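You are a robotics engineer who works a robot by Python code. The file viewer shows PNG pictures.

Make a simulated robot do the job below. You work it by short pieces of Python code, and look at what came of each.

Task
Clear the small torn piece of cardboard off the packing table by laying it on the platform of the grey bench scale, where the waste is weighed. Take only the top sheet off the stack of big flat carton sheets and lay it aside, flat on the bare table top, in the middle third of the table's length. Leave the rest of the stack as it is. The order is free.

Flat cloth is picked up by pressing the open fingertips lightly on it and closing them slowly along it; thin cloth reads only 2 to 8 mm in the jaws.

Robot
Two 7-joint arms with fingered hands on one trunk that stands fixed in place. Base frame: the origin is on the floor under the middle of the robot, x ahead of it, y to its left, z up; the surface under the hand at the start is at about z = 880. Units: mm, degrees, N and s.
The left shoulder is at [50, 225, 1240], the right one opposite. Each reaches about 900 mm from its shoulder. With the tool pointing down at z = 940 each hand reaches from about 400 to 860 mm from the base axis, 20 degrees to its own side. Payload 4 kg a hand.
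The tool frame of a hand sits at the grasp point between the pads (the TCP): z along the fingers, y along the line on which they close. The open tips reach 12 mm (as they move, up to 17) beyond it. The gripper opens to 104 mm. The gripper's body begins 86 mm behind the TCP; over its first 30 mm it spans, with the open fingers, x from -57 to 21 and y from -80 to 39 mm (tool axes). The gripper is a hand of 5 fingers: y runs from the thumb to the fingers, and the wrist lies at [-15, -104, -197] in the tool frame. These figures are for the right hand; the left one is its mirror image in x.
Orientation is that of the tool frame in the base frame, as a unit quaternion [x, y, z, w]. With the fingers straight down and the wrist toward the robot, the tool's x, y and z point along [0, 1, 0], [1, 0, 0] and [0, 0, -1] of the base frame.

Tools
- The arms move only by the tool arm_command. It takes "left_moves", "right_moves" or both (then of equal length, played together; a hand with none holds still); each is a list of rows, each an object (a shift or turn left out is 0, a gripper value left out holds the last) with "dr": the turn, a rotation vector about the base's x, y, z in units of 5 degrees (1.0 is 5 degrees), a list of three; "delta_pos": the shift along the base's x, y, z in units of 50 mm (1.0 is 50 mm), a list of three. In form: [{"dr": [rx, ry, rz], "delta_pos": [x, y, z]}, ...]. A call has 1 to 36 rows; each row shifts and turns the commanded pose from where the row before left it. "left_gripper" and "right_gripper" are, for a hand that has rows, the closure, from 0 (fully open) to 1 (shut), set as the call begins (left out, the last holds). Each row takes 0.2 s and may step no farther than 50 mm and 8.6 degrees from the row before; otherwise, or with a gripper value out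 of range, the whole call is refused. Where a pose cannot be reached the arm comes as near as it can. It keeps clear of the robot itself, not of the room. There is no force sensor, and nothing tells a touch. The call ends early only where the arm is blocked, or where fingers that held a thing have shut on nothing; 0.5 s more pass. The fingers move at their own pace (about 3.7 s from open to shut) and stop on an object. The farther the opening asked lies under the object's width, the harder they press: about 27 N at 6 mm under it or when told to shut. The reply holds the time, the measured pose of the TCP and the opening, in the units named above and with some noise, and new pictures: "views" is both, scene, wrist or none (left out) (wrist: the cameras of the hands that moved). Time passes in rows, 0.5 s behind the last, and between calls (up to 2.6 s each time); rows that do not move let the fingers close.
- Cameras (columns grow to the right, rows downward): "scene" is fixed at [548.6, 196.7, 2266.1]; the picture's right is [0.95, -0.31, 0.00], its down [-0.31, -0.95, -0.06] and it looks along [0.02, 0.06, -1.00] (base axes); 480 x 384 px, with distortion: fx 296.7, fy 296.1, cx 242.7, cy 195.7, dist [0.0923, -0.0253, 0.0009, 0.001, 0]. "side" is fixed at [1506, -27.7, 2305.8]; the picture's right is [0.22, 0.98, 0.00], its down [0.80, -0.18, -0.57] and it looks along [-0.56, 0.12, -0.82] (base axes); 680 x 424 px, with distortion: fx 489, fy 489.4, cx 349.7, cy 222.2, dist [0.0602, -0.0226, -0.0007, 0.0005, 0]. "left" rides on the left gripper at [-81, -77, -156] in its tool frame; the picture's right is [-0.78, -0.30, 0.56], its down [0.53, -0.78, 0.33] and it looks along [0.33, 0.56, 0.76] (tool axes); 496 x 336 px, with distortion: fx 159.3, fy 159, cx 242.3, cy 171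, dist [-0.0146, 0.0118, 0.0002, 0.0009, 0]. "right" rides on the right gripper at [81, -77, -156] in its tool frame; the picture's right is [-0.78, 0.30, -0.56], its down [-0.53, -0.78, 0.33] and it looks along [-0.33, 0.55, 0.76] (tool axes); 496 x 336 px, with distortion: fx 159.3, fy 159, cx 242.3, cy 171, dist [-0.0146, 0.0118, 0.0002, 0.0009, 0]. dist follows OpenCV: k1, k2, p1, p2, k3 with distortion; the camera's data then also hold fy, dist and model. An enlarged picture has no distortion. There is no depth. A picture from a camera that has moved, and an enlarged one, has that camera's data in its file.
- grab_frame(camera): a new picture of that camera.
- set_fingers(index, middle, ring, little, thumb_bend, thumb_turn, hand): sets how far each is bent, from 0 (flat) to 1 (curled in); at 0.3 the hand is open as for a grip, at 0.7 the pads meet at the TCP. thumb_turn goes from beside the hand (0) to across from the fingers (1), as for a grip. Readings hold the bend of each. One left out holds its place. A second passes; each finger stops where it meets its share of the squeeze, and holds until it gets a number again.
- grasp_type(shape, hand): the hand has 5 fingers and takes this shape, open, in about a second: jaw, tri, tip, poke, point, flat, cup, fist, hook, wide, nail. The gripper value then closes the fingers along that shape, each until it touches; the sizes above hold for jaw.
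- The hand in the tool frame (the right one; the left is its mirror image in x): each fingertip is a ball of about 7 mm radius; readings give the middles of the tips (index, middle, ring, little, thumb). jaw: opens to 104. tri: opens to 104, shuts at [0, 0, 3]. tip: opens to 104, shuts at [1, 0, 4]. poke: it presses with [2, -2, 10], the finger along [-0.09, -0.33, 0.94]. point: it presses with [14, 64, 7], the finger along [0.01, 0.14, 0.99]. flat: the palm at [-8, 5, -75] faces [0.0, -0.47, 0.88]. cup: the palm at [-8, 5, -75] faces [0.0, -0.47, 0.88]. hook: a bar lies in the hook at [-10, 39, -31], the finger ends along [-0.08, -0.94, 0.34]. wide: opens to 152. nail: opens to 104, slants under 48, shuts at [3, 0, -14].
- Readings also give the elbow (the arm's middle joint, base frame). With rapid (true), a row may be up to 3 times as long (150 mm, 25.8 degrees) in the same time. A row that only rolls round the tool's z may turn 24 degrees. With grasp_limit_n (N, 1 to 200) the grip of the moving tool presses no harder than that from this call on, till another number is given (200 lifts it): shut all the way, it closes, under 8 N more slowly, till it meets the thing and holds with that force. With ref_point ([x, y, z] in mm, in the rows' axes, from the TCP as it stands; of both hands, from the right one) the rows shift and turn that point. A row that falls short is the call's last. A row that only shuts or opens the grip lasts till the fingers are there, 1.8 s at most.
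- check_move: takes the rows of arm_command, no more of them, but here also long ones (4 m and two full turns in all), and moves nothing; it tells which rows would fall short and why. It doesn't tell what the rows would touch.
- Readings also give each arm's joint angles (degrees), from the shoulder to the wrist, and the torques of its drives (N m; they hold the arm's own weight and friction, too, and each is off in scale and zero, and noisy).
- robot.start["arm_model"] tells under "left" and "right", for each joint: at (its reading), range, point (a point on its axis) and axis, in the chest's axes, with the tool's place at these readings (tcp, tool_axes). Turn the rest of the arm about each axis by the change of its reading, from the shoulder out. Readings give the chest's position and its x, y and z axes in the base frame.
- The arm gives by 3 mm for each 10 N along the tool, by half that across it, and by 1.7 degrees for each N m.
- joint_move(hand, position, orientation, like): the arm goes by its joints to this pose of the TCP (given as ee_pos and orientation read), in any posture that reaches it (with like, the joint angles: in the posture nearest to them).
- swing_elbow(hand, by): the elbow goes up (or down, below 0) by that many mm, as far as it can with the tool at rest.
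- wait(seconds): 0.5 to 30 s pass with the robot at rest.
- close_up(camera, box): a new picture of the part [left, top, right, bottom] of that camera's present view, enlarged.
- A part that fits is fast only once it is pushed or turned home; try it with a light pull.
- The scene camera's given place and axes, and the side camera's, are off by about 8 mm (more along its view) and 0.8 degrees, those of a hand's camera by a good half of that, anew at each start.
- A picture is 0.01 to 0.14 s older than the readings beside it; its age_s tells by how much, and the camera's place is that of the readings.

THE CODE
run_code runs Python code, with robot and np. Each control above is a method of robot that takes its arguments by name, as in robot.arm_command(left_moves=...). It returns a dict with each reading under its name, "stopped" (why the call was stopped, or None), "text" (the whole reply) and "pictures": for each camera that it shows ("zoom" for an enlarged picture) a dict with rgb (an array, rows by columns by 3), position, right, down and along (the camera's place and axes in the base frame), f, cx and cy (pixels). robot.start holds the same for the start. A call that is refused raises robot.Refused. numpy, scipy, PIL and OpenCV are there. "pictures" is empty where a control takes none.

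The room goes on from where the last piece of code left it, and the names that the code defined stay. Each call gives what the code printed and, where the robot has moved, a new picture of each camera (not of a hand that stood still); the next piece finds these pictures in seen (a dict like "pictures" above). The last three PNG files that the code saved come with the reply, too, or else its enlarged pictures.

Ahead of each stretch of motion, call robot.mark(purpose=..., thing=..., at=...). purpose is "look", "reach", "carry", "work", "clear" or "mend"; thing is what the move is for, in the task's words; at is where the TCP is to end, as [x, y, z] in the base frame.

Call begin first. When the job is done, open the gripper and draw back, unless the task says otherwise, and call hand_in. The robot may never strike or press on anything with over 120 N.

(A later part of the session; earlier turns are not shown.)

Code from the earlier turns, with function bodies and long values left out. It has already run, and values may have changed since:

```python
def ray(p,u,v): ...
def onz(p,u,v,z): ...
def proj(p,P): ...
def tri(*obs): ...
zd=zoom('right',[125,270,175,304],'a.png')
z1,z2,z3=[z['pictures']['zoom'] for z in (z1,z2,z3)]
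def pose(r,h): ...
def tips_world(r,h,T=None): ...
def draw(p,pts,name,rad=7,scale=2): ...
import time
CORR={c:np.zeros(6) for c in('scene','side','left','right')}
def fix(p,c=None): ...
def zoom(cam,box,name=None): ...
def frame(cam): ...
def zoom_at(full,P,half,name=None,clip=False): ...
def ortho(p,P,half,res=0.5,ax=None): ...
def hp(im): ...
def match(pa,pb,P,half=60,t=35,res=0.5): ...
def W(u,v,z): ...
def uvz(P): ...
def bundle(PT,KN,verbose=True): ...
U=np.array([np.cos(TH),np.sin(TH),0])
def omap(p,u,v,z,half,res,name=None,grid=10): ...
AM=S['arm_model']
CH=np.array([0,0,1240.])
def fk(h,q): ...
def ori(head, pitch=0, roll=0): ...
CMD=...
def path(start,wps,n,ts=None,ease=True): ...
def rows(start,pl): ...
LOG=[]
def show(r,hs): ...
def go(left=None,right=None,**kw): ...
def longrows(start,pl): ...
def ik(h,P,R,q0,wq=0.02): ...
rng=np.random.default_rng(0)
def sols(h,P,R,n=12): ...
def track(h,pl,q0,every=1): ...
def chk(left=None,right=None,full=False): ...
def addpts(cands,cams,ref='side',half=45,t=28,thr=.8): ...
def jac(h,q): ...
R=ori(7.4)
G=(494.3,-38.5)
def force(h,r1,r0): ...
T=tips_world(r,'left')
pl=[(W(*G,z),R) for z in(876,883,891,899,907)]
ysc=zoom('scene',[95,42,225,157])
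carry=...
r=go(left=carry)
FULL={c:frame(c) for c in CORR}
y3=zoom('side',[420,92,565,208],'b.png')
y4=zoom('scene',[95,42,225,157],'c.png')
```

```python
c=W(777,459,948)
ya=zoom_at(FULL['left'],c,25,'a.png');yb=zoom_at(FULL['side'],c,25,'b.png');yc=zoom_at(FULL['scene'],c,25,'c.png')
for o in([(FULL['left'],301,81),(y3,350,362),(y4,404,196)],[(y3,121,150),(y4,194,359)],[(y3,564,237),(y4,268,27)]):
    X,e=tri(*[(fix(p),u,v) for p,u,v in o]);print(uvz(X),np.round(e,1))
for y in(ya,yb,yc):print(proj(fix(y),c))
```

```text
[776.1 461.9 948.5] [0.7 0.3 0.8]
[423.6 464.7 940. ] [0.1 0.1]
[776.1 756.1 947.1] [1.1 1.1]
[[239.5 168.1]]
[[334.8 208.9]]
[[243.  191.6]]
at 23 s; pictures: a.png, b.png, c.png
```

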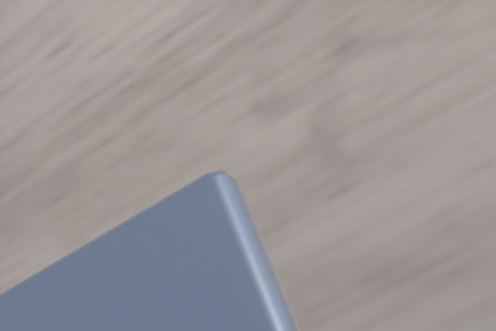

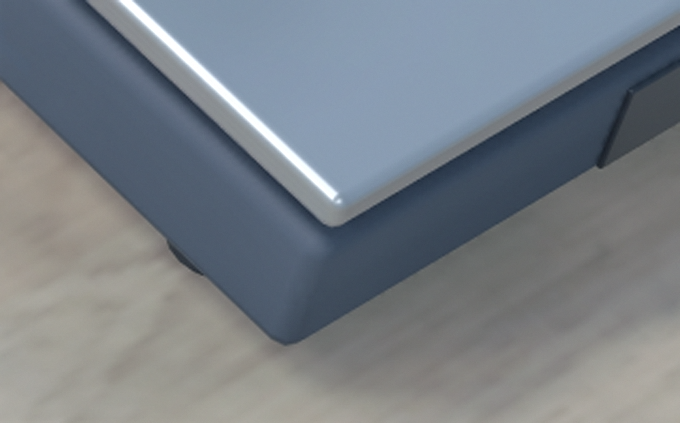

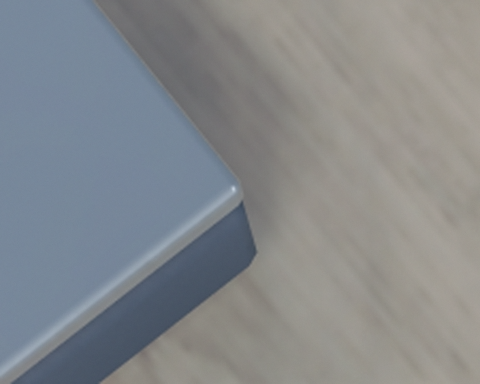

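```python
X,e=tri((fix(ya),213,178),(fix(yb),339,196),(fix(yc),231,184));print(uvz(X),e)
R=ori(15);r0=r
r=go(left=[(W(625,570,z),R) for z in(961,953,947,943.5,941.7)])
print('force',force('left',r,r0))
robot.mark(purpose='clear',thing='small torn piece of cardboard',at=W(625,570,1000).round(0).tolist())
r=go(left=[(W(625,570,z),R) for z in(941.7,942,943)],left_gripper=0.51)
y1=zoom('left',[160,130,310,280],'a.png')
y3=zoom('side',[455,115,525,175],'b.png')
```

```text
[775.6 462.4 949.5] [0.9686109881001036, 0.9474081550219882, 0.06061156931438423]
left t 24.8 uvz [625.1 570.7 941.9] err [0.1 0.7 0.2] rot [ 0.2 -0.2 -0.2] open 41.2 bend [0.64, 0.99, 1.0, 1.0, 0.44, 1.0]
  tips [[-1.0, 28.6, -13.6], [9.5, -2.6, -57.3], [25.1, -4.6, -63.7], [37.3, -5.9, -70.0], [-1.5, -28.0, -15.2]]
  q [51.0, 101.1, -78.3, 80.2, 86.5, -29.7, 24.4] tau [4.82, 9.88, 7.66, -2.95, -0.13, 0.7, 0.05]
force [-1.4 -0.5  3.4]
left t 26.6 uvz [625.2 569.8 944. ] err [ 0.2 -0.2  1. ] rot [ 0.1 -0.2 -0.2] open 51.6 bend [0.56, 0.99, 1.0, 1.0, 0.38, 1.0]
  tips [[-0.5, 32.4, -10.6], [9.5, -2.6, -57.3], [25.1, -4.6, -63.7], [37.3, -5.9, -70.0], [0.5, -32.8, -12.3]]
  q [51.0, 101.4, -78.0, 80.5, 86.4, -29.8, 24.4] tau [4.99, 9.65, 7.69, -2.87, -0.24, 0.6, 0.11]
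at 27 s; pictures: scene, left, side, a.png, b.png
```

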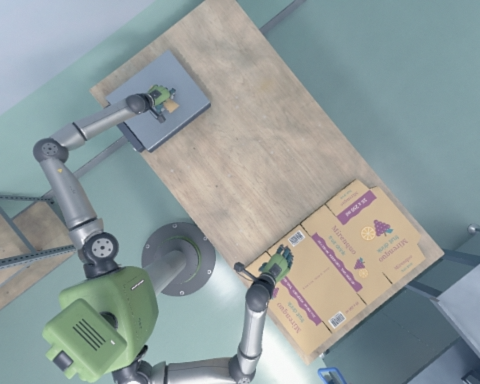

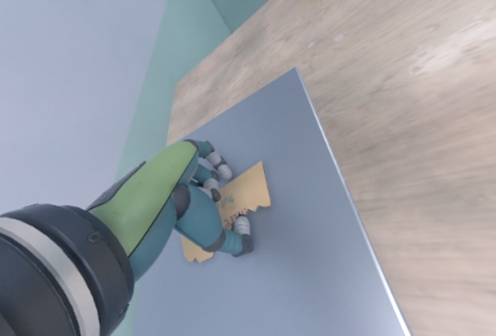

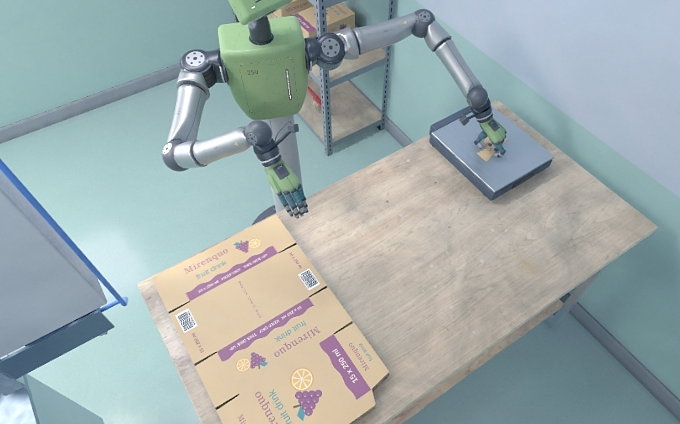

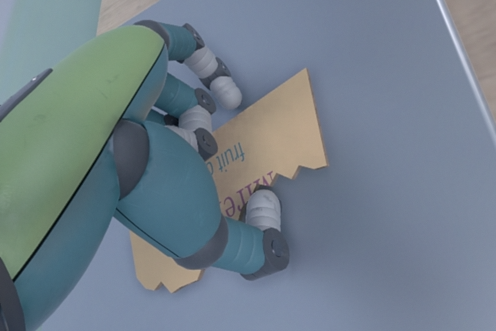

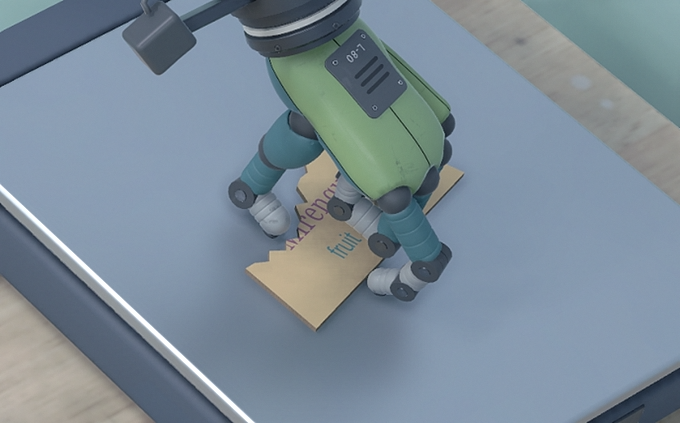

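```python
def jac6(h,q):
    p,R_,pts,ax=fk(h,q);return p,R_,pts,np.c_[np.cross(ax,p-pts),ax*200].T
def trk(h,pl,q0):
    q=np.array(q0,float);Q=[];E=[]
    for P,R_ in pl:
        for k in range(3):
            p,Rq,pts,J=jac6(h,q)
            e=np.r_[P-p,(R_*Rq.inv()).as_rotvec()*200]*(.5 if k==0 else 1)
            q=q+np.degrees(J.T@np.linalg.solve(J@J.T+np.eye(6),e))
        Q.append(q.copy());E.append(pts[[3,5]])
    return np.array(Q),np.array(E)
def margin(h,Q):
    rg=np.array(AM[h]['range']);return np.minimum(Q-rg[:,0],rg[:,1]-Q).min(0)
qL=r['left_joint angles'];qR=r['right_joint angles']
print('rack',onz(fix(FULL['side']),330,155,0),onz(fix(FULL['side']),385,128,0))
def lroute(a,b,c,hd):
    return path(CMD['left'],[(W(622,568,1000),ori(15)),(W(*a[:3]),ori(a[3],a[4])),(W(*b[:3]),ori(b[3],b[4])),(W(*c[:3]),ori(hd,c[3])),(W(350,-130,917),ori(hd,90))],34)
def lcarry(hd,v0=-275):
    return [(W(360,v,z),ori(hd,90)) for v,z in[(-180,917),(-230,917),(v0,917)]+[(v0+s,935-s*.05) for s in range(0,521,40)]+[(v0+520,884)]]
for a,b,c in [((540,500,1060,15,40),(420,380,1050,10,80),(345,150,950,90)),((560,520,1080,30,45),(440,400,1080,30,90),(345,150,960,90)),((520,540,1070,30,40),(330,430,1000,30,80),(335,150,925,90))]:
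  for hd in(-10,-20):
    pl=lroute(a,b,c,hd);Q,E=trk('left',pl+lcarry(hd),qL)
    print(a,b,c,hd,'margin',margin('left',Q).round(0),'step',abs(np.diff(Q,axis=0)).max().round(1));print('  grasp',Q[36].round(0),E[36,0].round(0),'end',Q[-1].round(0),E[-1,0].round(0))
    chk(left=pl[1::2]+lcarry(hd)[::2]+lcarry(hd)[-1:])
```

```text
rack [-605.6  311.7    0. ] [-761.5  715.1    0. ]
(540, 500, 1060, 15, 40) (420, 380, 1050, 10, 80) (345, 150, 950, 90) -10 margin [  0. -99.  -3.  11.  77.  25.  91.] step 17.5
  grasp [ 170.  242. -148.   64.  -57.   89.  -17.] [  35.  -78. 1065.] end [ 154.  207. -126.   99.  -31.   80.   45.] [-80.  82. 947.]
left hand would fall short: row 9, 10, 11, 12, 13, 14, 15, 16, 17, 18, 19, 20, 21, 22, 23, 24, 25, 26, 27 (row 9: joint 3, 6 at its end (1 is at the shoulder); short by 15.0 mm and 2.0 degrees; another posture of the arm reaches the last pose)
(540, 500, 1060, 15, 40) (420, 380, 1050, 10, 80) (345, 150, 950, 90) -20 margin [  5. -95.  -9.  11.  77.  29.  91.] step 17.5
  grasp [ 165.  240. -154.   71.  -62.   84.   -5.] [  19.  -73. 1058.] end [ 152.  200. -128.   97.  -32.   83.   51.] [-95. 118. 939.]
left hand would fall short: row 9, 10, 11, 12, 13, 14, 15, 16, 17, 18, 19, 20, 21, 22, 23, 24, 25, 26, 27 (row 9: joint 3, 6 at its end (1 is at the shoulder); short by 10.0 mm and 1.0 degrees; another posture of the arm reaches the last pose)
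(560, 520, 1080, 30, 45) (440, 400, 1080, 30, 90) (345, 150, 960, 90) -10 margin [-10. -49. -85.  11.  22.  10.  26.] step 16.2
  grasp [ 180.  196. -232.   64. -142.  -80.  115.] [ 62. 113. 908.] end [ 141.  132. -213.   99. -125. -100.  146.] [ -91.  477. 1041.]
left hand would fall short: row 9, 10, 11, 12, 13, 14, 15, 16, 17, 18, 19, 20, 21, 22, 23, 24, 25, 26, 27 (row 9: joint 3, 6 at its end (1 is at the shoulder); short by 41.0 mm and 6.0 degrees; another posture of the arm reaches the last pose)
(560, 520, 1080, 30, 45) (440, 400, 1080, 30, 90) (345, 150, 960, 90) -20 margin [ -8. -44. -85.  11.  20.  11.  18.] step 16.2
  grasp [ 178.  191. -232.   71. -144.  -71.  122.] [ 53. 145. 899.] end [ 140.  128. -212.   97. -129.  -99.  154.] [ -82.  492. 1056.]
left hand would fall short: row 9, 10, 11, 12, 13, 14, 15, 16, 17, 18, 19, 20, 21, 22, 23, 24, 25, 26, 27 (row 9: joint 3, 6 at its end (1 is at the shoulder); short by 41.0 mm and 7.0 degrees; another posture of the arm reaches the last pose)
(520, 540, 1070, 30, 40) (330, 430, 1000, 30, 80) (335, 150, 925, 90) -10 margin [  2. -62. -62.   9. -11.  36.   3.] step 23.2
  grasp [ 168.  209. -208.   64. -174.  -74.  132.] [  5.  46. 942.] end [ 131.  161. -179.   99. -151.  -79.  169.] [-187.  341. 1009.]
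left hand would fall short: row 8, 9, 10, 11, 12, 13, 14, 15, 16, 17, 18, 19, 20, 21, 22, 23, 24, 25, 26, 27 (row 8: joint 3, 6 at its end (1 is at the shoulder); short by 46.0 mm and 8.0 degrees; another posture of the arm reaches the last pose)
(520, 540, 1070, 30, 40) (330, 430, 1000, 30, 80) (335, 150, 925, 90) -20 margin [  3. -57. -64.   9. -12.  35.  -4.] step 23.5
  grasp [ 167.  203. -210.   71. -175.  -65.  140.] [ -6.  77. 927.] end [ 131.  154. -180.   97. -153.  -80.  176.] [-177.  377. 1020.]
left hand would fall short: row 8, 9, 10, 11, 12, 13, 14, 15, 16, 17, 18, 19, 20, 21, 22, 23, 24, 25, 26, 27 (row 8: joint 3, 6 at its end (1 is at the shoulder); short by 49.0 mm and 8.0 degrees; another posture of the arm reaches the last pose)
at 27 s; pictures: scene, side
```

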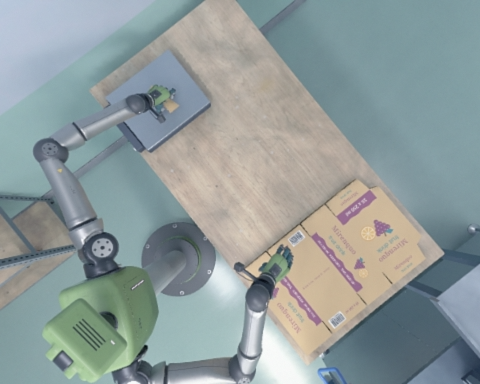

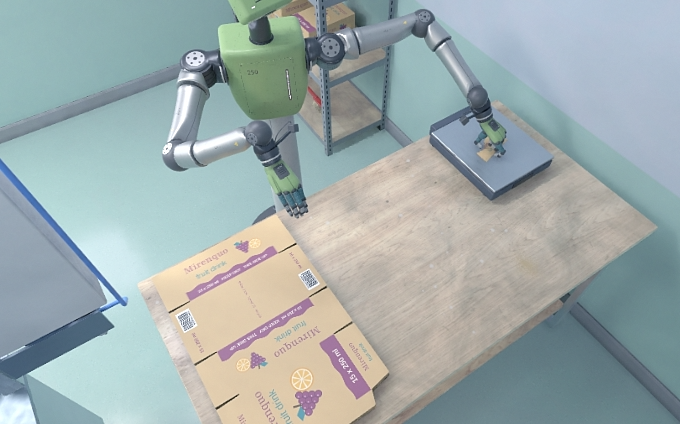

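```python
HP=np.array([[6,59,3],[-11,59,4],[-28,60,0],[-43,57,-19],[0,-60,2],[81,-77,-156],[-57,39,-86],[21,39,-86],[-57,-52,-116],[21,-80,-100],[-15,-104,-197]],float);HR=np.array([9,9,9,9,10,25,0,0,0,0,50])
def boxd(P,lo,hi):
    d=np.maximum(np.array(lo)-P,P-np.array(hi));return np.where((d>0).any(1),np.linalg.norm(np.maximum(d,0),axis=1),d.max(1))
def clear(h,p,R_):
    P=uvz(p+R_.apply(HP*([-1,1,1] if h=='left' else 1)))
    return [round(float((boxd(P,lo,hi)-HR).min())) for lo,hi in(([381,-728,700],[1180,868,882]),([375,455,880],[780,760,950]),([405,-682,880],[1140,-215,919]))]
for lift,tg in [((610,550,1040),(330,-100,930)),((610,550,1040),(330,50,960)),((580,500,1080),(330,-100,930)),((620,565,1000),(330,-100,930))]:
    pl=path(CMD['left'],[(W(624,569,965),ori(15)),(W(*lift),ori(15))],6)
    q0=trk('left',pl,qL)[0][-1]
    q1,e=ik('left',W(*tg),ori(-18,90),np.array([-10,17,-57,105,50,72,-70.]))
    print(lift,tg,q1.round(0),fk('left',q1)[2][3])
    for s in np.linspace(0,1,11):
        p,R_,pts,_=fk('left',q0+(q1-q0)*s);print('   ',uvz(p).round(0),clear('left',p,R_),pts[3].round(0))
```

```text
(610, 550, 1040) (330, -100, 930) [-11.  17. -60. 100.  47.  77. -66.] [ -5.5 312.3 905. ]
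    [ 610.  550. 1040.] [145, 77, 697] [ -22.  563. 1301.]
    [657. 467. 977.] [79, 11, 608] [  26.  573. 1272.]
    [676. 370. 913.] [10, 52, 526] [  67.  575. 1233.]
    [668. 267. 856.] [-54, 70, 432] [  97.  568. 1186.]
    [635. 165. 813.] [-97, 110, 326] [ 116.  553. 1134.]
    [584.  70. 792.] [-69, 170, 236] [ 123.  529. 1080.]
    [524.  -9. 793.] [-80, 230, 161] [ 116.  497. 1029.]
    [464. -67. 815.] [-72, 291, 106] [ 98. 459. 983.]
    [ 410. -102.  850.] [-39, 356, 80] [ 70. 414. 945.]
    [ 366. -112.  892.] [3, 421, 92] [ 34. 365. 919.]
    [ 330. -100.  930.] [39, 484, 126] [ -5. 312. 905.]
(610, 550, 1040) (330, 50, 960) [-23.  41. -55. 117.  50.  84. -61.] [-44.8 442.5 981.9]
    [ 610.  550. 1040.] [145, 77, 697] [ -22.  563. 1301.]
    [648. 474. 986.] [87, 19, 615] [  16.  571. 1283.]
    [660. 387. 930.] [26, 36, 542] [  48.  575. 1256.]
    [647. 296. 880.] [-30, 69, 461] [  72.  574. 1221.]
    [611. 207. 844.] [-74, 76, 366] [  86.  569. 1181.]
    [560. 129. 827.] [-100, 115, 288] [  89.  558. 1138.]
    [504.  67. 832.] [-97, 155, 230] [  81.  543. 1096.]
    [449.  26. 855.] [-72, 196, 198] [  62.  524. 1057.]
    [402.  10. 890.] [-29, 247, 193] [  34.  500. 1024.]
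    [364.  19. 927.] [7, 300, 223] [ -3. 473. 998.]
    [330.  50. 960.] [42, 344, 264] [-45. 442. 982.]
(580, 500, 1080) (330, -100, 930) [-11.  17. -60. 100.  47.  77. -66.] [ -5.5 312.3 905. ]
    [ 580.  500. 1080.] [185, 117, 669] [ -50.  551. 1322.]
    [ 628.  421. 1020.] [122, 60, 586] [   2.  568. 1295.]
    [650. 330. 957.] [54, 91, 509] [  48.  575. 1256.]
    [645. 234. 901.] [-10, 114, 398] [  84.  572. 1208.]
    [616. 139. 857.] [-62, 129, 298] [ 108.  560. 1153.]
    [571.  53. 833.] [-97, 178, 213] [ 118.  537. 1096.]
    [516. -19. 829.] [-92, 232, 146] [ 114.  506. 1040.]
    [461. -72. 843.] [-86, 287, 102] [ 98. 467. 990.]
    [ 411. -102.  870.] [-40, 350, 81] [ 70. 420. 950.]
    [ 368. -111.  901.] [1, 417, 96] [ 35. 368. 920.]
    [ 330. -100.  930.] [39, 484, 126] [ -5. 312. 905.]
(620, 565, 1000) (330, -100, 930) [-11.  17. -60. 100.  47.  77. -66.] [ -5.5 312.3 905. ]
    [ 620.  565. 1000.] [105, 37, 697] [  -6.  568. 1289.]
    [662. 478. 938.] [40, -28, 607] [  39.  575. 1259.]
    [677. 378. 876.] [-26, 39, 526] [  77.  574. 1219.]
    [664. 272. 823.] [-87, 50, 440] [ 104.  565. 1173.]
    [628. 168. 785.] [-85, 108, 335] [ 120.  548. 1122.]
    [576.  72. 769.] [-92, 170, 244] [ 124.  523. 1071.]
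    [515.  -8. 775.] [-75, 234, 167] [ 116.  492. 1022.]
    [456. -68. 802.] [-60, 296, 108] [ 97. 454. 978.]
    [ 405. -103.  843.] [-32, 360, 79] [ 68. 411. 943.]
    [ 363. -112.  888.] [7, 424, 91] [ 33. 363. 918.]
    [ 330. -100.  930.] [39, 484, 126] [ -5. 312. 905.]
at 27 s; pictures: none, as the robot has not moved
```

```python
def swing(h,q,by):
    q=np.array(q,float);P,R_,pts,_=fk(h,q);zt=pts[3,2]+by
    for i in range(400):
        p,Rq,pts,J=jac6(h,q);n=np.linalg.svd(J)[2][-1]
        dz=fk(h,q+n*.5)[2][3,2]-pts[3,2]
        if abs(pts[3,2]-zt)<2 or abs(dz)<.02: break
        q=q+n*.7*np.sign(dz*(zt-pts[3,2]));q=trk(h,[(P,R_)],q)[0][0]
    return q
L1=(W(600,545,1020),ori(15,10))
q0=trk('left',path(CMD['left'],[(W(624,569,965),ori(15)),L1],6),qL)[0][-1]
def lroute(a,b,c,hd):
    return path(L1,[(W(*a[:3]),ori(a[3],a[4])),(W(*b[:3]),ori(b[3],b[4])),(W(*c[:3]),ori(hd,c[3])),(W(350,-130,917),ori(hd,90))],34)
for by in(-120,-200,-280,-340):
  q1=swing('left',q0,by);print(by,q1.round(0),fk('left',q1)[2][3])
  for a,b,c in [((520,470,1050,10,40),(420,350,1040,0,70),(345,150,950,90)),((520,500,1050,20,40),(340,400,990,15,75),(335,150,925,90)),((560,480,1090,25,55),(440,350,1090,15,90),(345,150,960,90))]:
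    hd=-15
    pl=lroute(a,b,c,hd);Q,E=trk('left',pl+lcarry(hd),q1)
    print('  ',a,'margin',margin('left',Q).round(0),'step',abs(np.diff(Q,axis=0)).max().round(1),'clear',np.min([clear('left',*x) for x in pl],0));print('      grasp',Q[36].round(0),E[36,0].round(0),'end',Q[-1].round(0),E[-1,0].round(0))
```

```text
-120 [ 107.  114. -107.   98.   62.  -47.   30.] [ -69.   552.1 1197.5]
   (520, 470, 1050, 10, 40) margin [  9. -77. -41.   8. 104.  42. 132.] step 9.3 clear [19 46 92]
      grasp [ 161.  223. -185.   67.  -28.   73.  -25.] [-15. -15. 993.] end [ 136.  183. -156.   98.   -2.   73.   20.] [-179.  217.  975.]
   (520, 500, 1050, 20, 40) margin [  8. -88. -26.  10. 104.  36. 121.] step 12.3 clear [19 13 92]
      grasp [ 162.  233. -169.   67.  -45.   79.  -16.] [   1.  -52. 1031.] end [ 144.  195. -141.   98.  -18.   76.   36.] [-140.  147.  956.]
   (560, 480, 1090, 25, 55) margin [  1. -99.  -1.   9.  99.  24. 104.] step 15.0 clear [19 50 92]
      grasp [ 169.  242. -146.   67.  -62.   88.  -10.] [  34.  -81. 1069.] end [ 155.  205. -123.   98.  -34.   83.   50.] [-75.  92. 941.]
-200 [ 136.  120. -119.   98.   55.  -60.   20.] [ -53.3  536.8 1117.3]
   (520, 470, 1050, 10, 40) margin [  6. -67. -53.   8. 110.  40. 137.] step 10.2 clear [19 46 92]
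      grasp [ 164.  214. -198.   67.  -11.   69.  -35.] [-14.  25. 959.] end [ 132.  170. -168.   98.   14.   75.    5.] [-192.  292.  996.]
   (520, 500, 1050, 20, 40) margin [  9. -77. -41.  10. 110.  42. 144.] step 12.9 clear [19 13 92]
      grasp [ 161.  223. -185.   67.  -29.   73.  -25.] [-15. -16. 994.] end [ 136.  183. -156.   98.   -2.   73.   21.] [-178.  214.  974.]
   (560, 480, 1090, 25, 55) margin [  8. -87. -27.   9. 110.  36. 135.] step 10.8 clear [19 50 92]
      grasp [ 162.  232. -170.   67.  -44.   79.  -17.] [  -0.  -50. 1028.] end [ 143.  194. -142.   98.  -17.   76.   35.] [-143.  151.  957.]
-280 [ 162.  129. -125.   98.   45.  -74.    7.] [  -3.9  506.2 1037.7]
   (520, 470, 1050, 10, 40) margin [  -3. -101.    7.    8.   22.   21.  -17.] step 27.9 clear [19 46 92]
      grasp [ 173.  245. -139.   67.  114.  -90. -189.] [  44.  -86. 1078.] end [ 159.  207. -118.   98.  142.  -85. -127.] [-55.  81. 938.]
   (520, 500, 1050, 20, 40) margin [  6. -67. -54.  10. 113.  40. 137.] step 18.8 clear [19 13 92]
      grasp [ 164.  214. -199.   67.  -10.   69.  -35.] [-14.  26. 958.] end [ 132.  169. -169.   98.   15.   75.    5.] [-192.  294.  996.]
   (560, 480, 1090, 25, 55) margin [  5. -76. -42.   9. 120.  42. 146.] step 10.7 clear [19 50 92]
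      grasp [ 161.  222. -186.   67.  -27.   72.  -26.] [-15. -13. 991.] end [ 136.  182. -157.   98.   -1.   73.   19.] [-181.  220.  976.]
-340 [ 189.  143. -122.   98.   28.  -89.  -13.] [103.9 451.2 977.6]
   (520, 470, 1050, 10, 40) margin [ -21. -106.   26.    8.   35.   10.  -14.] step 9.5 clear [19 46 92]
      grasp [ 191.  249. -109.   67.  101.  -99. -186.] [  83.  -96. 1104.] end [ 176.  212.  -95.   98.  129.  -97. -115.] [ 32.  59. 932.]
   (520, 500, 1050, 20, 40) margin [ -19. -106.   26.   10.   32.   12.  -14.] step 19.0 clear [19 13 92]
      grasp [ 189.  249. -112.   67.  102.  -98. -186.] [  78.  -96. 1101.] end [ 174.  211.  -98.   98.  130.  -95. -116.] [ 21.  60. 932.]
   (560, 480, 1090, 25, 55) margin [-19. -64. -58.   9. 111.  27. 132.] step 16.9 clear [19 50 92]
      grasp [ 165.  210. -203.   67.   -3.   69.  -39.] [-10.  42. 947.] end [ 131.  164. -174.   98.   21.   77.   -1.] [-190.  324. 1004.]
at 27 s; pictures: none, as the robot has not moved
```

```python
def lroute(x,hd=-15,n=34):
    x=np.reshape(x,(-1,5))
    return path(CMD['left'],[(W(626,560,995),ori(15))]+[(W(*a[:3]),ori(a[3],a[4])) for a in x]+[(W(345,-140,917),ori(hd,90))],n)
for x in ([[660,250,1010,5,0],[620,0,1010,-15,30],[450,-100,1040,-15,75],[350,-130,960,-15,88]],
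          [[660,250,1000,10,0],[680,0,1040,0,45],[480,-100,1080,-10,85],[350,-130,960,-15,90]],
          [[660,250,1000,0,0],[600,0,980,-20,15],[420,-120,990,-25,55],[350,-135,945,-15,80]],
          [[660,250,1000,0,0],[660,50,1040,-30,30],[480,-100,1060,-35,75],[350,-135,960,-20,88]],
          [[680,300,1000,20,0],[700,100,1080,10,60],[500,-50,1100,0,90],[350,-120,960,-15,90]],
          [[640,300,1000,0,0],[560,100,980,-30,20],[400,-50,980,-40,60],[345,-110,940,-25,85]]):
    pl=lroute(x);Q,E=trk('left',pl+lcarry(-15),qL)
    print('margin',margin('left',Q).round(0),'step',abs(np.diff(Q,axis=0)).max().round(1),'clear',np.min([clear('left',*x) for x in pl[2:]],0));print('      grasp',Q[36].round(0),E[36,0].round(0),'end',Q[-1].round(0),E[-1,0].round(0))
    chk(left=pl[1::2]+lcarry(-15)[::2]+lcarry(-15)[-1:])
```

```text
margin [ 84.  18.  33.  15.  56. -16.  38.] step 10.2 clear [23 33 87]
      grasp [  29.   -5.  -97.   67.  -94. -104.  103.] [214. 174. 934.] end [  18.   61. -114.   98. -104. -131.  134.] [ 100.  521. 1059.]
every row is in reach
margin [ 92.  17.  22.  23.  58. -21.  40.] step 9.3 clear [22 33 86]
      grasp [  33.   -6. -104.   67.  -88. -108.  103.] [234. 169. 947.] end [  26.   58. -125.   98. -101. -136.  132.] [ 125.  515. 1058.]
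every row is in reach
margin [ 85.  18.  31.  11.  56. -17.  38.] step 12.0 clear [24 33 87]
      grasp [  29.   -5.  -98.   67.  -93. -105.  103.] [217. 173. 936.] end [  19.   60. -115.   98. -103. -132.  134.] [ 104.  520. 1059.]
every row is in reach
margin [53. 17. 70. 13. 45. -2. 32.] step 12.9 clear [24 33 86]
      grasp [  13.   -6.  -74.   67. -118.  -88.  108.] [133. 167. 904.] end [ -12.   62.  -74.   98. -113. -117.  140.] [  18.  524. 1060.]
every row is in reach
margin [ 90.  17.  24.  23.  58. -20.  39.] step 9.3 clear [22 33 87]
      grasp [  32.   -6. -102.   67.  -89. -107.  103.] [230. 170. 944.] end [  24.   59. -123.   98. -101. -135.  133.] [ 120.  516. 1058.]
every row is in reach
margin [62. 17. 62.  3. 48. -6. 34.] step 13.4 clear [24 32 87]
      grasp [  17.   -6.  -80.   67. -111.  -92.  106.] [155. 172. 910.] end [  -4.   62.  -85.   98. -111. -121.  138.] [  39.  526. 1061.]
every row is in reach
at 27 s; pictures: scene, side
```

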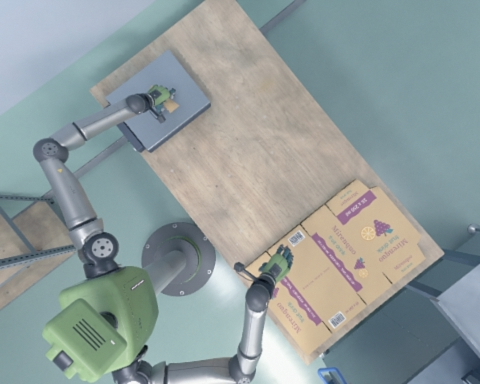

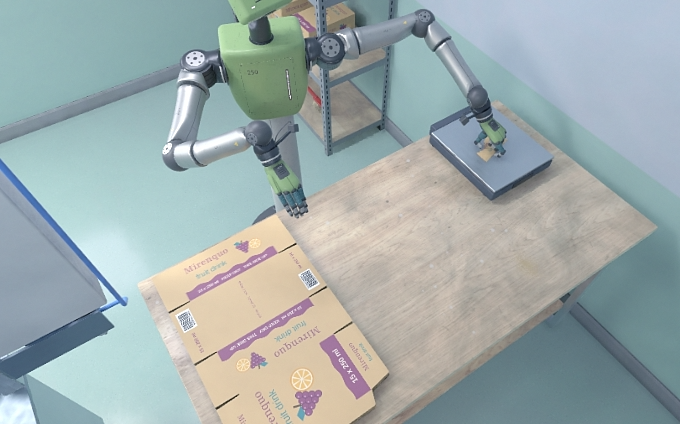

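```python
_A={h:np.array(AM[h]['axis'])/np.linalg.norm(AM[h]['axis'],axis=1)[:,None] for h in AM};_P={h:np.array(AM[h]['point']) for h in AM}
_K={h:np.array([[[0,-a[2],a[1]],[a[2],0,-a[0]],[-a[1],a[0],0]] for a in _A[h]]) for h in AM};_K2={h:_K[h]@_K[h] for h in AM}
def fkf(h,q):
    d=np.radians(q-np.array(AM[h]['at']));Rs=np.eye(3)+np.sin(d)[:,None,None]*_K[h]+(1-np.cos(d))[:,None,None]*_K2[h]
    R_=np.eye(3);t=np.zeros(3);pts=np.zeros((7,3));ax=np.zeros((7,3))
    for i in range(7):
        pts[i]=R_@_P[h][i]+t;ax[i]=R_@_A[h][i];R_=R_@Rs[i];t=pts[i]-R_@_P[h][i]
    return R_@np.array(AM[h]['tcp'])+t+CH,R_@np.array(AM[h]['tool_axes']).T,pts+CH,ax
def trk(h,pl,q0):
    q=np.array(q0,float);Q=[];E=[]
    for P,R_ in pl:
        M=R_.as_matrix()
        for k in range(3):
            p,Rq,pts,ax=fkf(h,q);J=np.c_[np.cross(ax,p-pts),ax*200].T;D=M@Rq.T
            e=np.r_[P-p,100*(D[2,1]-D[1,2]),100*(D[0,2]-D[2,0]),100*(D[1,0]-D[0,1])]*(.5 if k==0 else 1)
            q=q+np.degrees(J.T@np.linalg.solve(J@J.T+np.eye(6),e))
        Q.append(q.copy());E.append(pts[[3,5]])
    return np.array(Q),np.array(E)
HD=-12
def lroute(x,n=30):
    x=np.reshape(x,(-1,5))
    return path(CMD['left'],[(W(626,560,995),ori(15))]+[(W(*a[:3]),ori(a[3],a[4])) for a in x]+[(W(345,-130,917),ori(HD,90))],n)
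LC=lcarry(HD)
def cost(x,verbose=False):
    pl=lroute(x);Q,E=trk('left',pl+LC,qL)
    m=margin('left',Q);cl=np.array([clear('left',*a) for a in pl[2:-4]]).min()
    P=np.array([a[0] for a in pl]);L=np.linalg.norm(np.diff(P,axis=0),axis=1).sum()
    A=sum(np.degrees((b[1]*a[1].inv()).magnitude()) for a,b in zip(pl,pl[1:]))
    st=abs(np.diff(Q[:30],axis=0)).max();wr=np.hypot(*E[:30,1,:2].T).min()
    if verbose: print('margin',m.round(0),'clear',cl,'L',L,'A',A,'step',st,'wrist r',wr,'\n grasp',Q[32].round(0),E[32,0].round(0),'end',Q[-1].round(0),E[-1,0].round(0))
    return 30*np.maximum(0,9-m).sum()+5*max(0,40-cl)+L*.3+A*1.5+10*max(0,st-11)+2*max(0,175-wr)
x=np.array([660,250,1000,0,0,660,50,1040,-30,30,480,-100,1060,-35,75,350,-125,960,-18,88.]);best=cost(x);t0=time.time();n=0
sg=np.tile([20,25,12,4,5],4)
while time.time()-t0<45:
    y=x+sg*rng.normal(size=20)*(rng.random(20)<.3);c=cost(y);n+=1
    if c<best:x,best=y,c
print(n,best,x.reshape(-1,5).round(0));cost(x,True);XL=x
chk(left=lroute(x)[1::2]+LC[::2]+LC[-1:]);
```

```text
2483 522.4646373824014 [[ 687.  294. 1030.   -7.    2.]
 [ 606.    6. 1034.  -49.   47.]
 [ 553.  -17. 1063.  -28.   74.]
 [ 387. -116.  948.  -16.   85.]]
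margin [32. 11. 71. 17. 30.  9. 29.] clear 40 L 961.6795985898477 A 137.9605190812758 step 13.099186164724642 wrist r 171.98594123185651 
 grasp [   4.  -12.  -59.   65. -134.  -82.  113.] [ 81. 134. 903.] end [ -32.   54.  -45.   98. -120. -106.  143.] [ -53.  501. 1050.]
every row is in reach
at 27 s; pictures: scene, side
```

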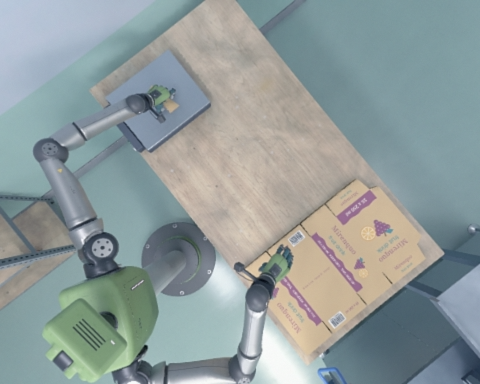

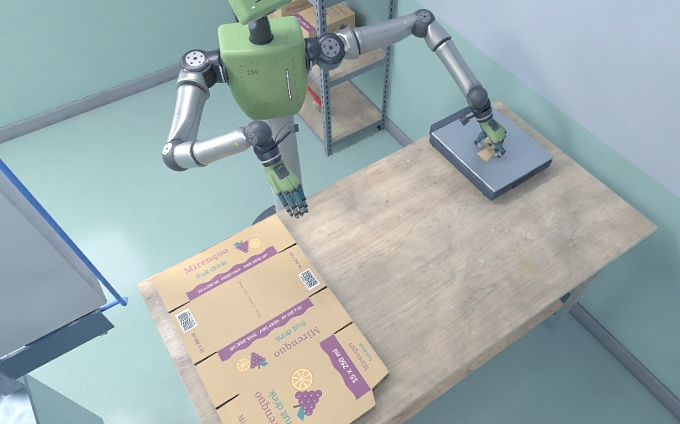

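```python
PAD=np.array([-3,59,3.5])
def padpose(u,v,z,R_): return (W(u,v,z)-R_.apply(PAD),R_)
RD=ori(0,30)
ra=path(CMD['right'],[padpose(560,-400,1040,ori(0,22)),padpose(520,-449,945,RD)],14)
for hd in(0,12,20):
  for v0 in(-560,-620):
    rb=[padpose(520,-449,925,RD),padpose(480,-449,925,RD),padpose(445,-449,925,RD)]
    rc=path(rb[-1],[padpose(430,-465,970,ori(0,36)),padpose(335,v0+20,985,ori(hd*.7,70)),(W(315,v0,917),ori(hd,90))],14)
    rd=[(W(360,v0,917),ori(hd,90))]+[(W(360,v0+s,940),ori(hd,90)) for s in range(0,521,40)]+[(W(360,v0+520,884),ori(hd,90))]
    Q,E=trk('right',ra+rb+rc+rd,qR)
    print(hd,v0,'margin',margin('right',Q).round(0),'step',abs(np.diff(Q,axis=0)).max().round(1));print('   drag',Q[15].round(0),'grasp',Q[31].round(0),uvz(E[31,0]).round(0),'end',Q[-1].round(0),uvz(E[-1,0]).round(0))
```

```text
0 -560 margin [ 34.   8.  91.  26. 108.  25. 118.] step 12.1
   drag [ 15.  60. -37. 110.  16. -22.  44.] grasp [-1. 28.  5. 68. -2. 65. 38.] [ -81. -386.  931.] end [-28. -15. -22.  85. -22.  62.  -4.] [-129.  -84.  935.]
0 -620 margin [ 37.  14.  91.  26. 108.  25. 118.] step 12.0
   drag [ 15.  60. -37. 110.  16. -22.  44.] grasp [ 7. 32.  3. 55. -0. 71. 42.] [ -51. -423.  949.] end [-26.  -9. -20.  89. -18.  59.  -0.] [-136. -121.  922.]
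12 -560 margin [ 40.  17.  91.  26. 108.  25. 118.] step 12.0
   drag [ 15.  60. -37. 110.  16. -22.  44.] grasp [ 5. 34. -4. 59. -0. 75. 46.] [ -63. -428.  954.] end [-23.  -6. -27.  87. -19.  57.   4.] [-129. -146.  913.]
12 -620 margin [ 43.  24.  91.  26. 108.  25. 118.] step 12.0
   drag [ 15.  60. -37. 110.  16. -22.  44.] grasp [16. 37. -7. 41. -0. 84. 50.] [ -18. -457.  975.] end [-21.   1. -24.  90. -15.  57.   8.] [-135. -185.  907.]
20 -560 margin [ 44.  23.  91.  26. 108.  25. 118.] step 12.0
   drag [ 15.  60. -37. 110.  16. -22.  44.] grasp [ 11.  37. -10.  51.  -1.  83.  51.] [ -40. -448.  967.] end [-19.   0. -31.  88. -18.  56.  10.] [-121. -185.  903.]
20 -620 margin [ 46.  29.  91.  23. 108.  18. 116.] step 14.9
   drag [ 15.  60. -37. 110.  16. -22.  44.] grasp [ 27.  37. -15.  25.  -3.  97.  56.] [  26. -472.  995.] end [-17.   6. -28.  90. -14.  56.  14.] [-126. -225.  902.]
at 27 s; pictures: none, as the robot has not moved
```

```python
robot.mark(purpose='clear',thing='small torn piece of cardboard',at=W(626,560,998).round(0).tolist())
r=go(left=[(W(625,570,950),ori(15)),(W(625,569,965),ori(15)),(W(625.5,565,985),ori(15)),(W(626,560,998),ori(15))])
robot.mark(purpose='reach',thing='top sheet of the stack',at=padpose(520,-449,925,RD)[0].round(0).tolist())
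r=robot.grasp_type(shape='jaw',hand='left')
r=robot.set_fingers(thumb_bend=0.1,thumb_turn=0.0,hand='right');show(r,['left','right'])
qL=r['left_joint angles'];qR=r['right_joint angles']
p_,R_=padpose(520,-449,925,RD);print(uvz(p_+R_.apply(r['right_fingertips'])))
y3=zoom('side',[420,92,565,208],'b.png')
```

```text
left t 27.9 uvz [625.4 559.6 998.4] err [-0.6 -0.4  0.4] rot [ 0.1 -0.1 -0. ] open 52.2 bend [0.57, 0.93, 0.96, 0.96, 0.38, 1.0]
  tips [[0.3, 32.2, -10.5], [8.8, -4.0, -47.0], [25.2, -7.6, -56.2], [36.3, -9.6, -62.5], [0.5, -32.8, -12.3]]
  q [52.7, 104.4, -71.5, 84.1, 85.8, -38.2, 24.4] tau [5.87, 9.86, 8.87, -2.89, -0.19, 0.86, 0.08]
left t 30.1 uvz [625.6 559.7 998. ] err [-0.4 -0.3  0. ] rot [ 0.1 -0.1 -0. ] open 97.7 bend [0.31, 0.3, 0.3, 0.3, 0.34, 0.97]
  tips [[-7.0, 58.2, 3.0], [11.5, 59.0, 3.6], [26.8, 60.0, 1.1], [42.8, 56.4, -19.8], [0.3, -60.2, 0.5]]
  q [52.7, 104.4, -71.6, 84.0, 85.9, -38.2, 24.3] tau [5.58, 10.28, 9.11, -2.88, -0.27, 0.83, 0.12]
right t 30.1 uvz [ 561.1 -215.1 1158.9] err [0.4 0.2 0.1] rot [0. 0. 0.] open 126.6 bend [0.3, 0.3, 0.3, 0.3, 0.05, 0.65]
  tips [[5.9, 57.3, 3.4], [-10.9, 58.5, 3.6], [-27.9, 58.9, 0.4], [-42.6, 58.0, -18.8], [51.5, -74.9, -17.0]]
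  q [79.8, 17.8, -55.9, 90.9, 56.3, -90.8, 34.0] tau [14.35, -0.51, 7.07, 1.56, -0.57, 0.57, -0.15]
[[ 518.5 -440.1  924.2]
 [ 519.6 -456.9  924.7]
 [ 518.4 -473.9  927.6]
 [ 508.  -488.6  943.8]
 [ 393.8 -394.5  875.8]]
at 30 s; pictures: scene, right, left, side, b.png
```

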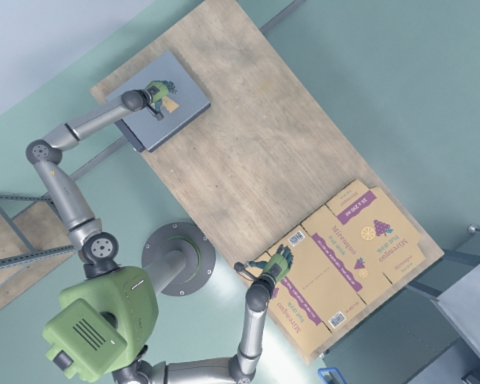

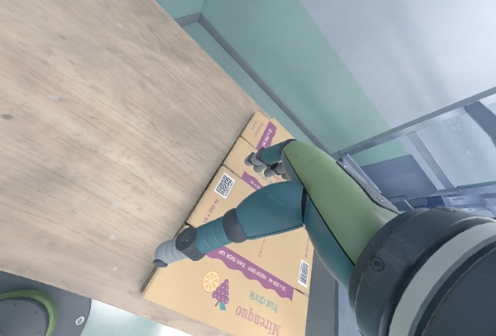

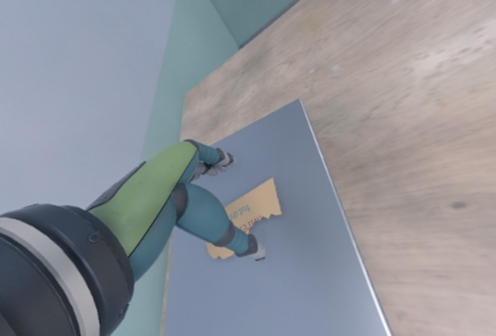

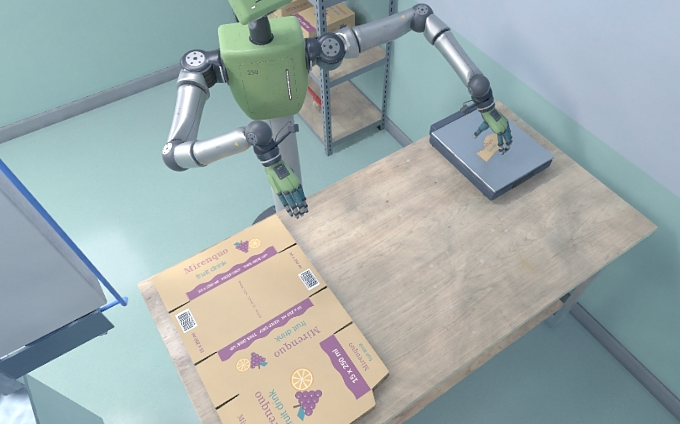

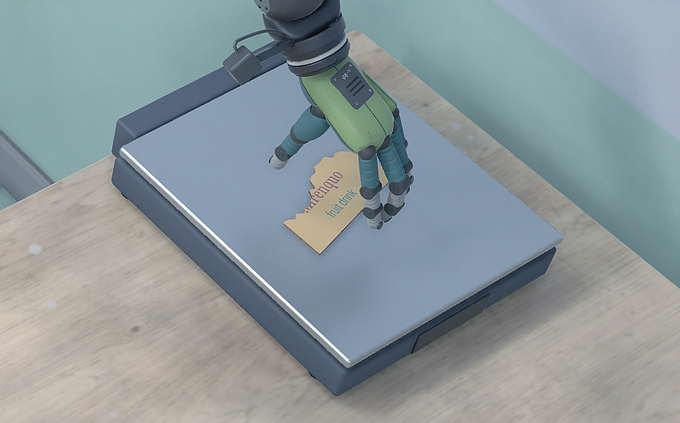

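```python
xx=XL.reshape(-1,5)
pll=path(CMD['left'],[(W(*a[:3]),ori(a[3],a[4])) for a in xx[:3]]+[(W(380,-116,962),ori(-16,85)),(W(342,-130,919),ori(HD,90))],34)
plr=path(CMD['right'],[padpose(550,-410,1060,ori(0,18)),padpose(520,-449,992,ori(0,28))],18);plr=plr+[plr[-1]]*16
Q,E=trk('left',pll+LC,qL);print(margin('left',Q).round(0),abs(np.diff(Q,axis=0)).max(),np.min([clear('left',*a) for a in pll],0))
c=chk(left=pll,right=plr)
if 'short' not in c['text'] and margin('left',Q).min()>5:
    r=go(left=pll,right=plr,left_gripper=0.55,grasp_limit_n=200)
    print(uvz(tips_world(r,'right')));print(uvz(tips_world(r,'left')));print(Q[33])
```

```text
[31. 10. 77. 17. 29. 10. 28.] 11.045193695739698 [ 9 37 92]
every row is in reach
left t 39.4 uvz [ 341.4 -128.8  919.4] err [-0.6  1.2  0.4] rot [-0.1 -0.1  0.2] open 46.9 bend [0.52, 0.52, 0.52, 0.52, 0.5, 1.0]
  tips [[-5.4, 30.0, 4.1], [11.3, 29.9, 4.2], [26.5, 31.0, 0.3], [42.6, 32.4, -12.4], [0.3, -32.1, 2.8]]
  q [-8.0, 9.6, -59.8, 91.7, -133.0, -80.6, 111.1] tau [4.0, -4.69, 1.04, 6.06, -0.84, -0.15, 0.11]
right t 39.4 uvz [ 465.9 -446.   967.2] err [-0.3  0.  -0.2] rot [0.1 0.  0.3] open 154.9 bend [0.3, 0.3, 0.3, 0.3, 0.1, 0.0]
  tips [[5.9, 57.3, 3.4], [-10.9, 58.5, 3.6], [-27.9, 58.9, 0.4], [-44.0, 56.0, -18.9], [107.3, -43.6, -87.5]]
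  q [31.2, 60.3, -42.7, 110.9, 33.1, -31.9, 34.4] tau [8.75, 9.44, 7.21, 2.37, -0.36, 0.82, -0.08]
[[ 518.1 -439.9  991.1]
 [ 519.3 -456.7  991.5]
 [ 518.2 -473.7  994.4]
 [ 506.7 -489.9 1010.1]
 [ 385.9 -339.1 1024.1]]
[[ 344.3 -134.9  949.4]
 [ 347.8 -118.5  949.3]
 [ 347.  -102.9  950.4]
 [ 337.9  -84.5  951.7]
 [ 344.3 -129.1  887.3]]
[  -9.4    8.6  -57.9   91.7 -134.6  -79.3  112. ]
at 39 s; pictures: scene, right, left, side
```

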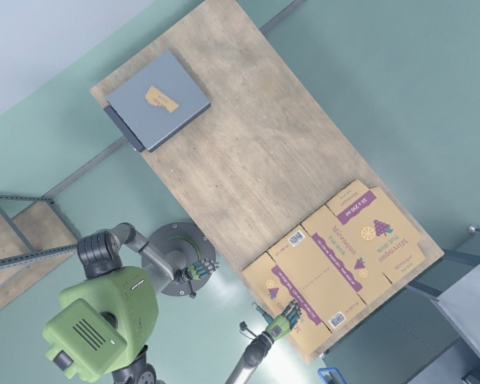

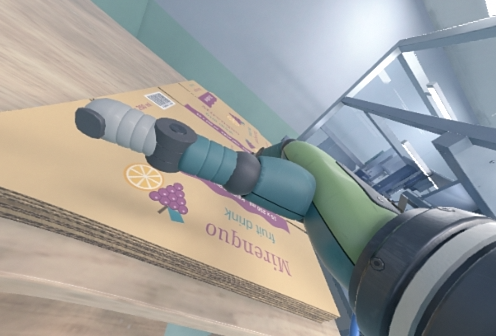

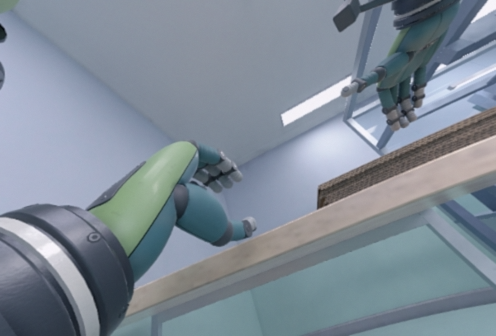

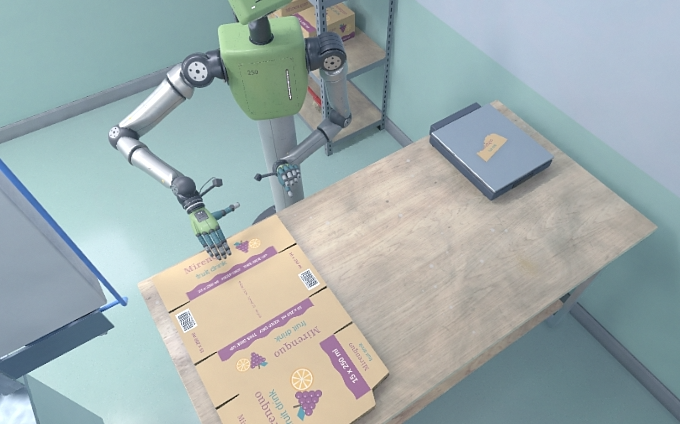

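```python
FULL={c:frame(c) for c in CORR}
REF={'left':zoom('left',[305,160,375,220],'a.png'),'scene':zoom('scene',[230,160,470,370]),'side':zoom('side',[120,200,420,424])}
REFC={k:zoom_at(FULL['scene'],W(u,v,918),45) for k,(u,v) in dict(NL=(413,-224),NR=(413,-676),FL=(1082,-221),FR=(1082,-674)).items()}
pl=path(CMD['right'],[padpose(521,-449,930,RD)],6)
r0=go(right=pl)
r=go(right=[padpose(521,-449,z,RD) for z in(926.5,924.5)])
print('force',force('right',r,r0));print(uvz(tips_world(r,'right')))
y1=zoom('right',[190,130,330,260],'b.png')
```

```text
right t 41.0 uvz [ 467.3 -445.9  903.2] err [-0.8  0.1 -0.3] rot [-0.   0.3 -0.2] open 154.9 bend [0.3, 0.3, 0.3, 0.3, 0.1, 0.0]
  tips [[5.9, 57.3, 3.4], [-10.9, 58.5, 3.6], [-27.9, 58.9, 0.4], [-44.0, 56.0, -18.9], [107.3, -43.6, -87.5]]
  q [23.0, 55.0, -40.6, 104.8, 23.2, -24.4, 35.8] tau [8.01, 9.81, 7.06, 3.15, -0.41, 0.77, -0.02]
right t 41.6 uvz [ 467.8 -446.1  896.6] err [-0.3 -0.1 -1.4] rot [-0.   0.3 -0.2] open 154.9 bend [0.3, 0.3, 0.3, 0.3, 0.1, 0.0]
  tips [[5.9, 57.3, 3.4], [-10.9, 58.5, 3.6], [-27.9, 58.9, 0.4], [-44.0, 56.0, -18.9], [107.3, -43.6, -87.5]]
  q [22.5, 54.4, -40.6, 104.2, 22.7, -23.9, 35.8] tau [8.29, 9.77, 5.94, 2.76, -0.49, 0.71, -0.04]
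force [-2.8 -0.4  2.5]
[[ 519.3 -440.3  922.1]
 [ 520.4 -457.1  922.5]
 [ 519.1 -474.1  925.5]
 [ 506.9 -490.2  940.8]
 [ 386.9 -338.5  950.9]]
at 42 s; pictures: scene, right, left, side, a.png, b.png
```

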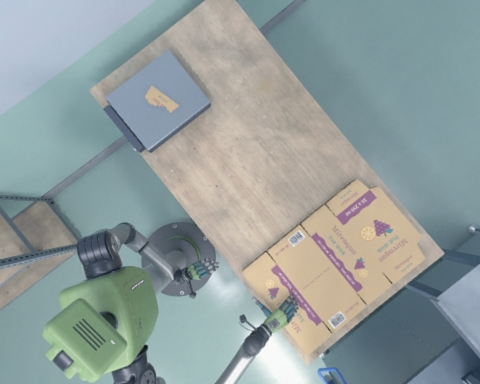

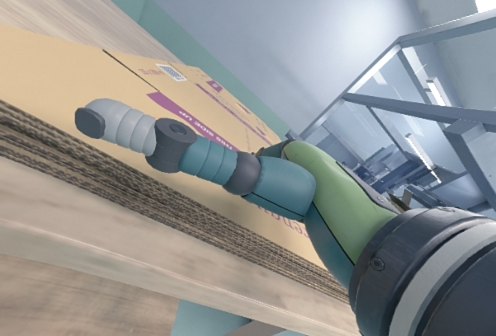

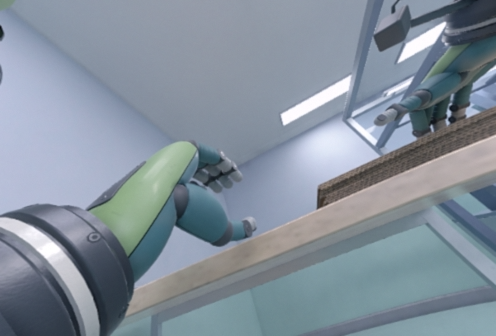

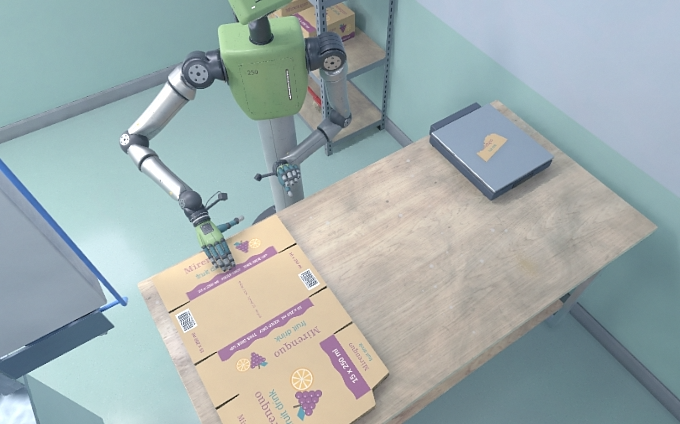

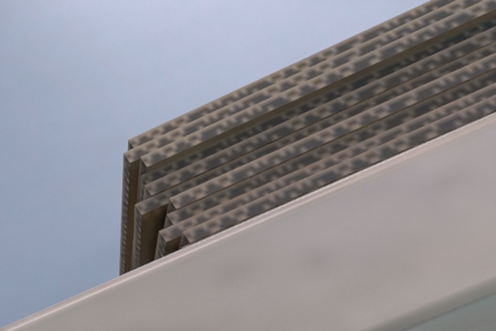

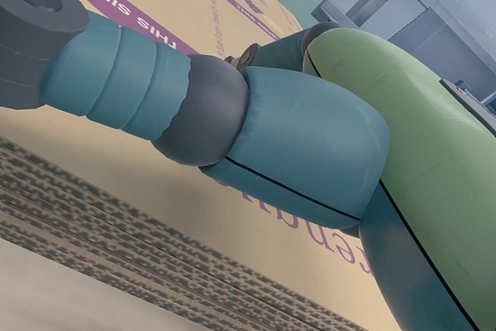

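```python
X,e=tri((fix(REF['left']),128.5,139),(fix(zd),170,264),(fix(z3),349,27));print(uvz(X),np.round(e,1))
o,d=ray(fix(REF['left']),128.5,139);print(uvz(o+d*(412.5-o@U)/(d@U)))
r1=r
r=go(right=[padpose(521,-449,z,RD) for z in(922.5,)])
print('force',force('right',r,r0),force('right',r,r1));print(uvz(tips_world(r,'right')))
print(np.round(uvz(jac('right',r['right_joint angles'])).T,3).tolist())
y3=zoom_at(FULL['side'],W(520,-460,920),45,'b.png')
```

```text
[ 412.7 -226.5  918.4] [1.5 0.4 1.9]
[ 412.5 -228.   918.3]
right t 42.1 uvz [ 468.5 -445.8  895. ] err [ 0.3  0.2 -1. ] rot [-0.   0.2 -0.1] open 154.9 bend [0.3, 0.3, 0.3, 0.3, 0.1, 0.0]
  tips [[5.6, 59.8, 2.4], [-10.9, 58.5, 3.6], [-27.9, 58.9, 0.4], [-44.0, 56.0, -18.9], [107.3, -43.6, -87.5]]
  q [22.4, 54.3, -40.5, 104.0, 22.4, -23.7, 35.7] tau [8.42, 9.76, 5.85, 2.07, -0.39, 0.71, -0.05]
force [-5.2 -0.2  3.9] [-2.4  0.2  1.5]
[[ 521.5 -440.3  922.7]
 [ 521.  -456.8  921. ]
 [ 519.7 -473.8  924. ]
 [ 507.6 -489.8  939.3]
 [ 387.3 -338.4  949.2]]
[[0.321, -0.197, 0.17, 0.021, -0.027, 0.089, 0.006], [-0.123, -0.488, -0.3, 0.447, 0.104, 0.129, 0.035], [0.547, 0.022, 0.439, 0.293, -0.03, 0.156, 0.014]]
at 42 s; pictures: scene, left, side, b.png
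```

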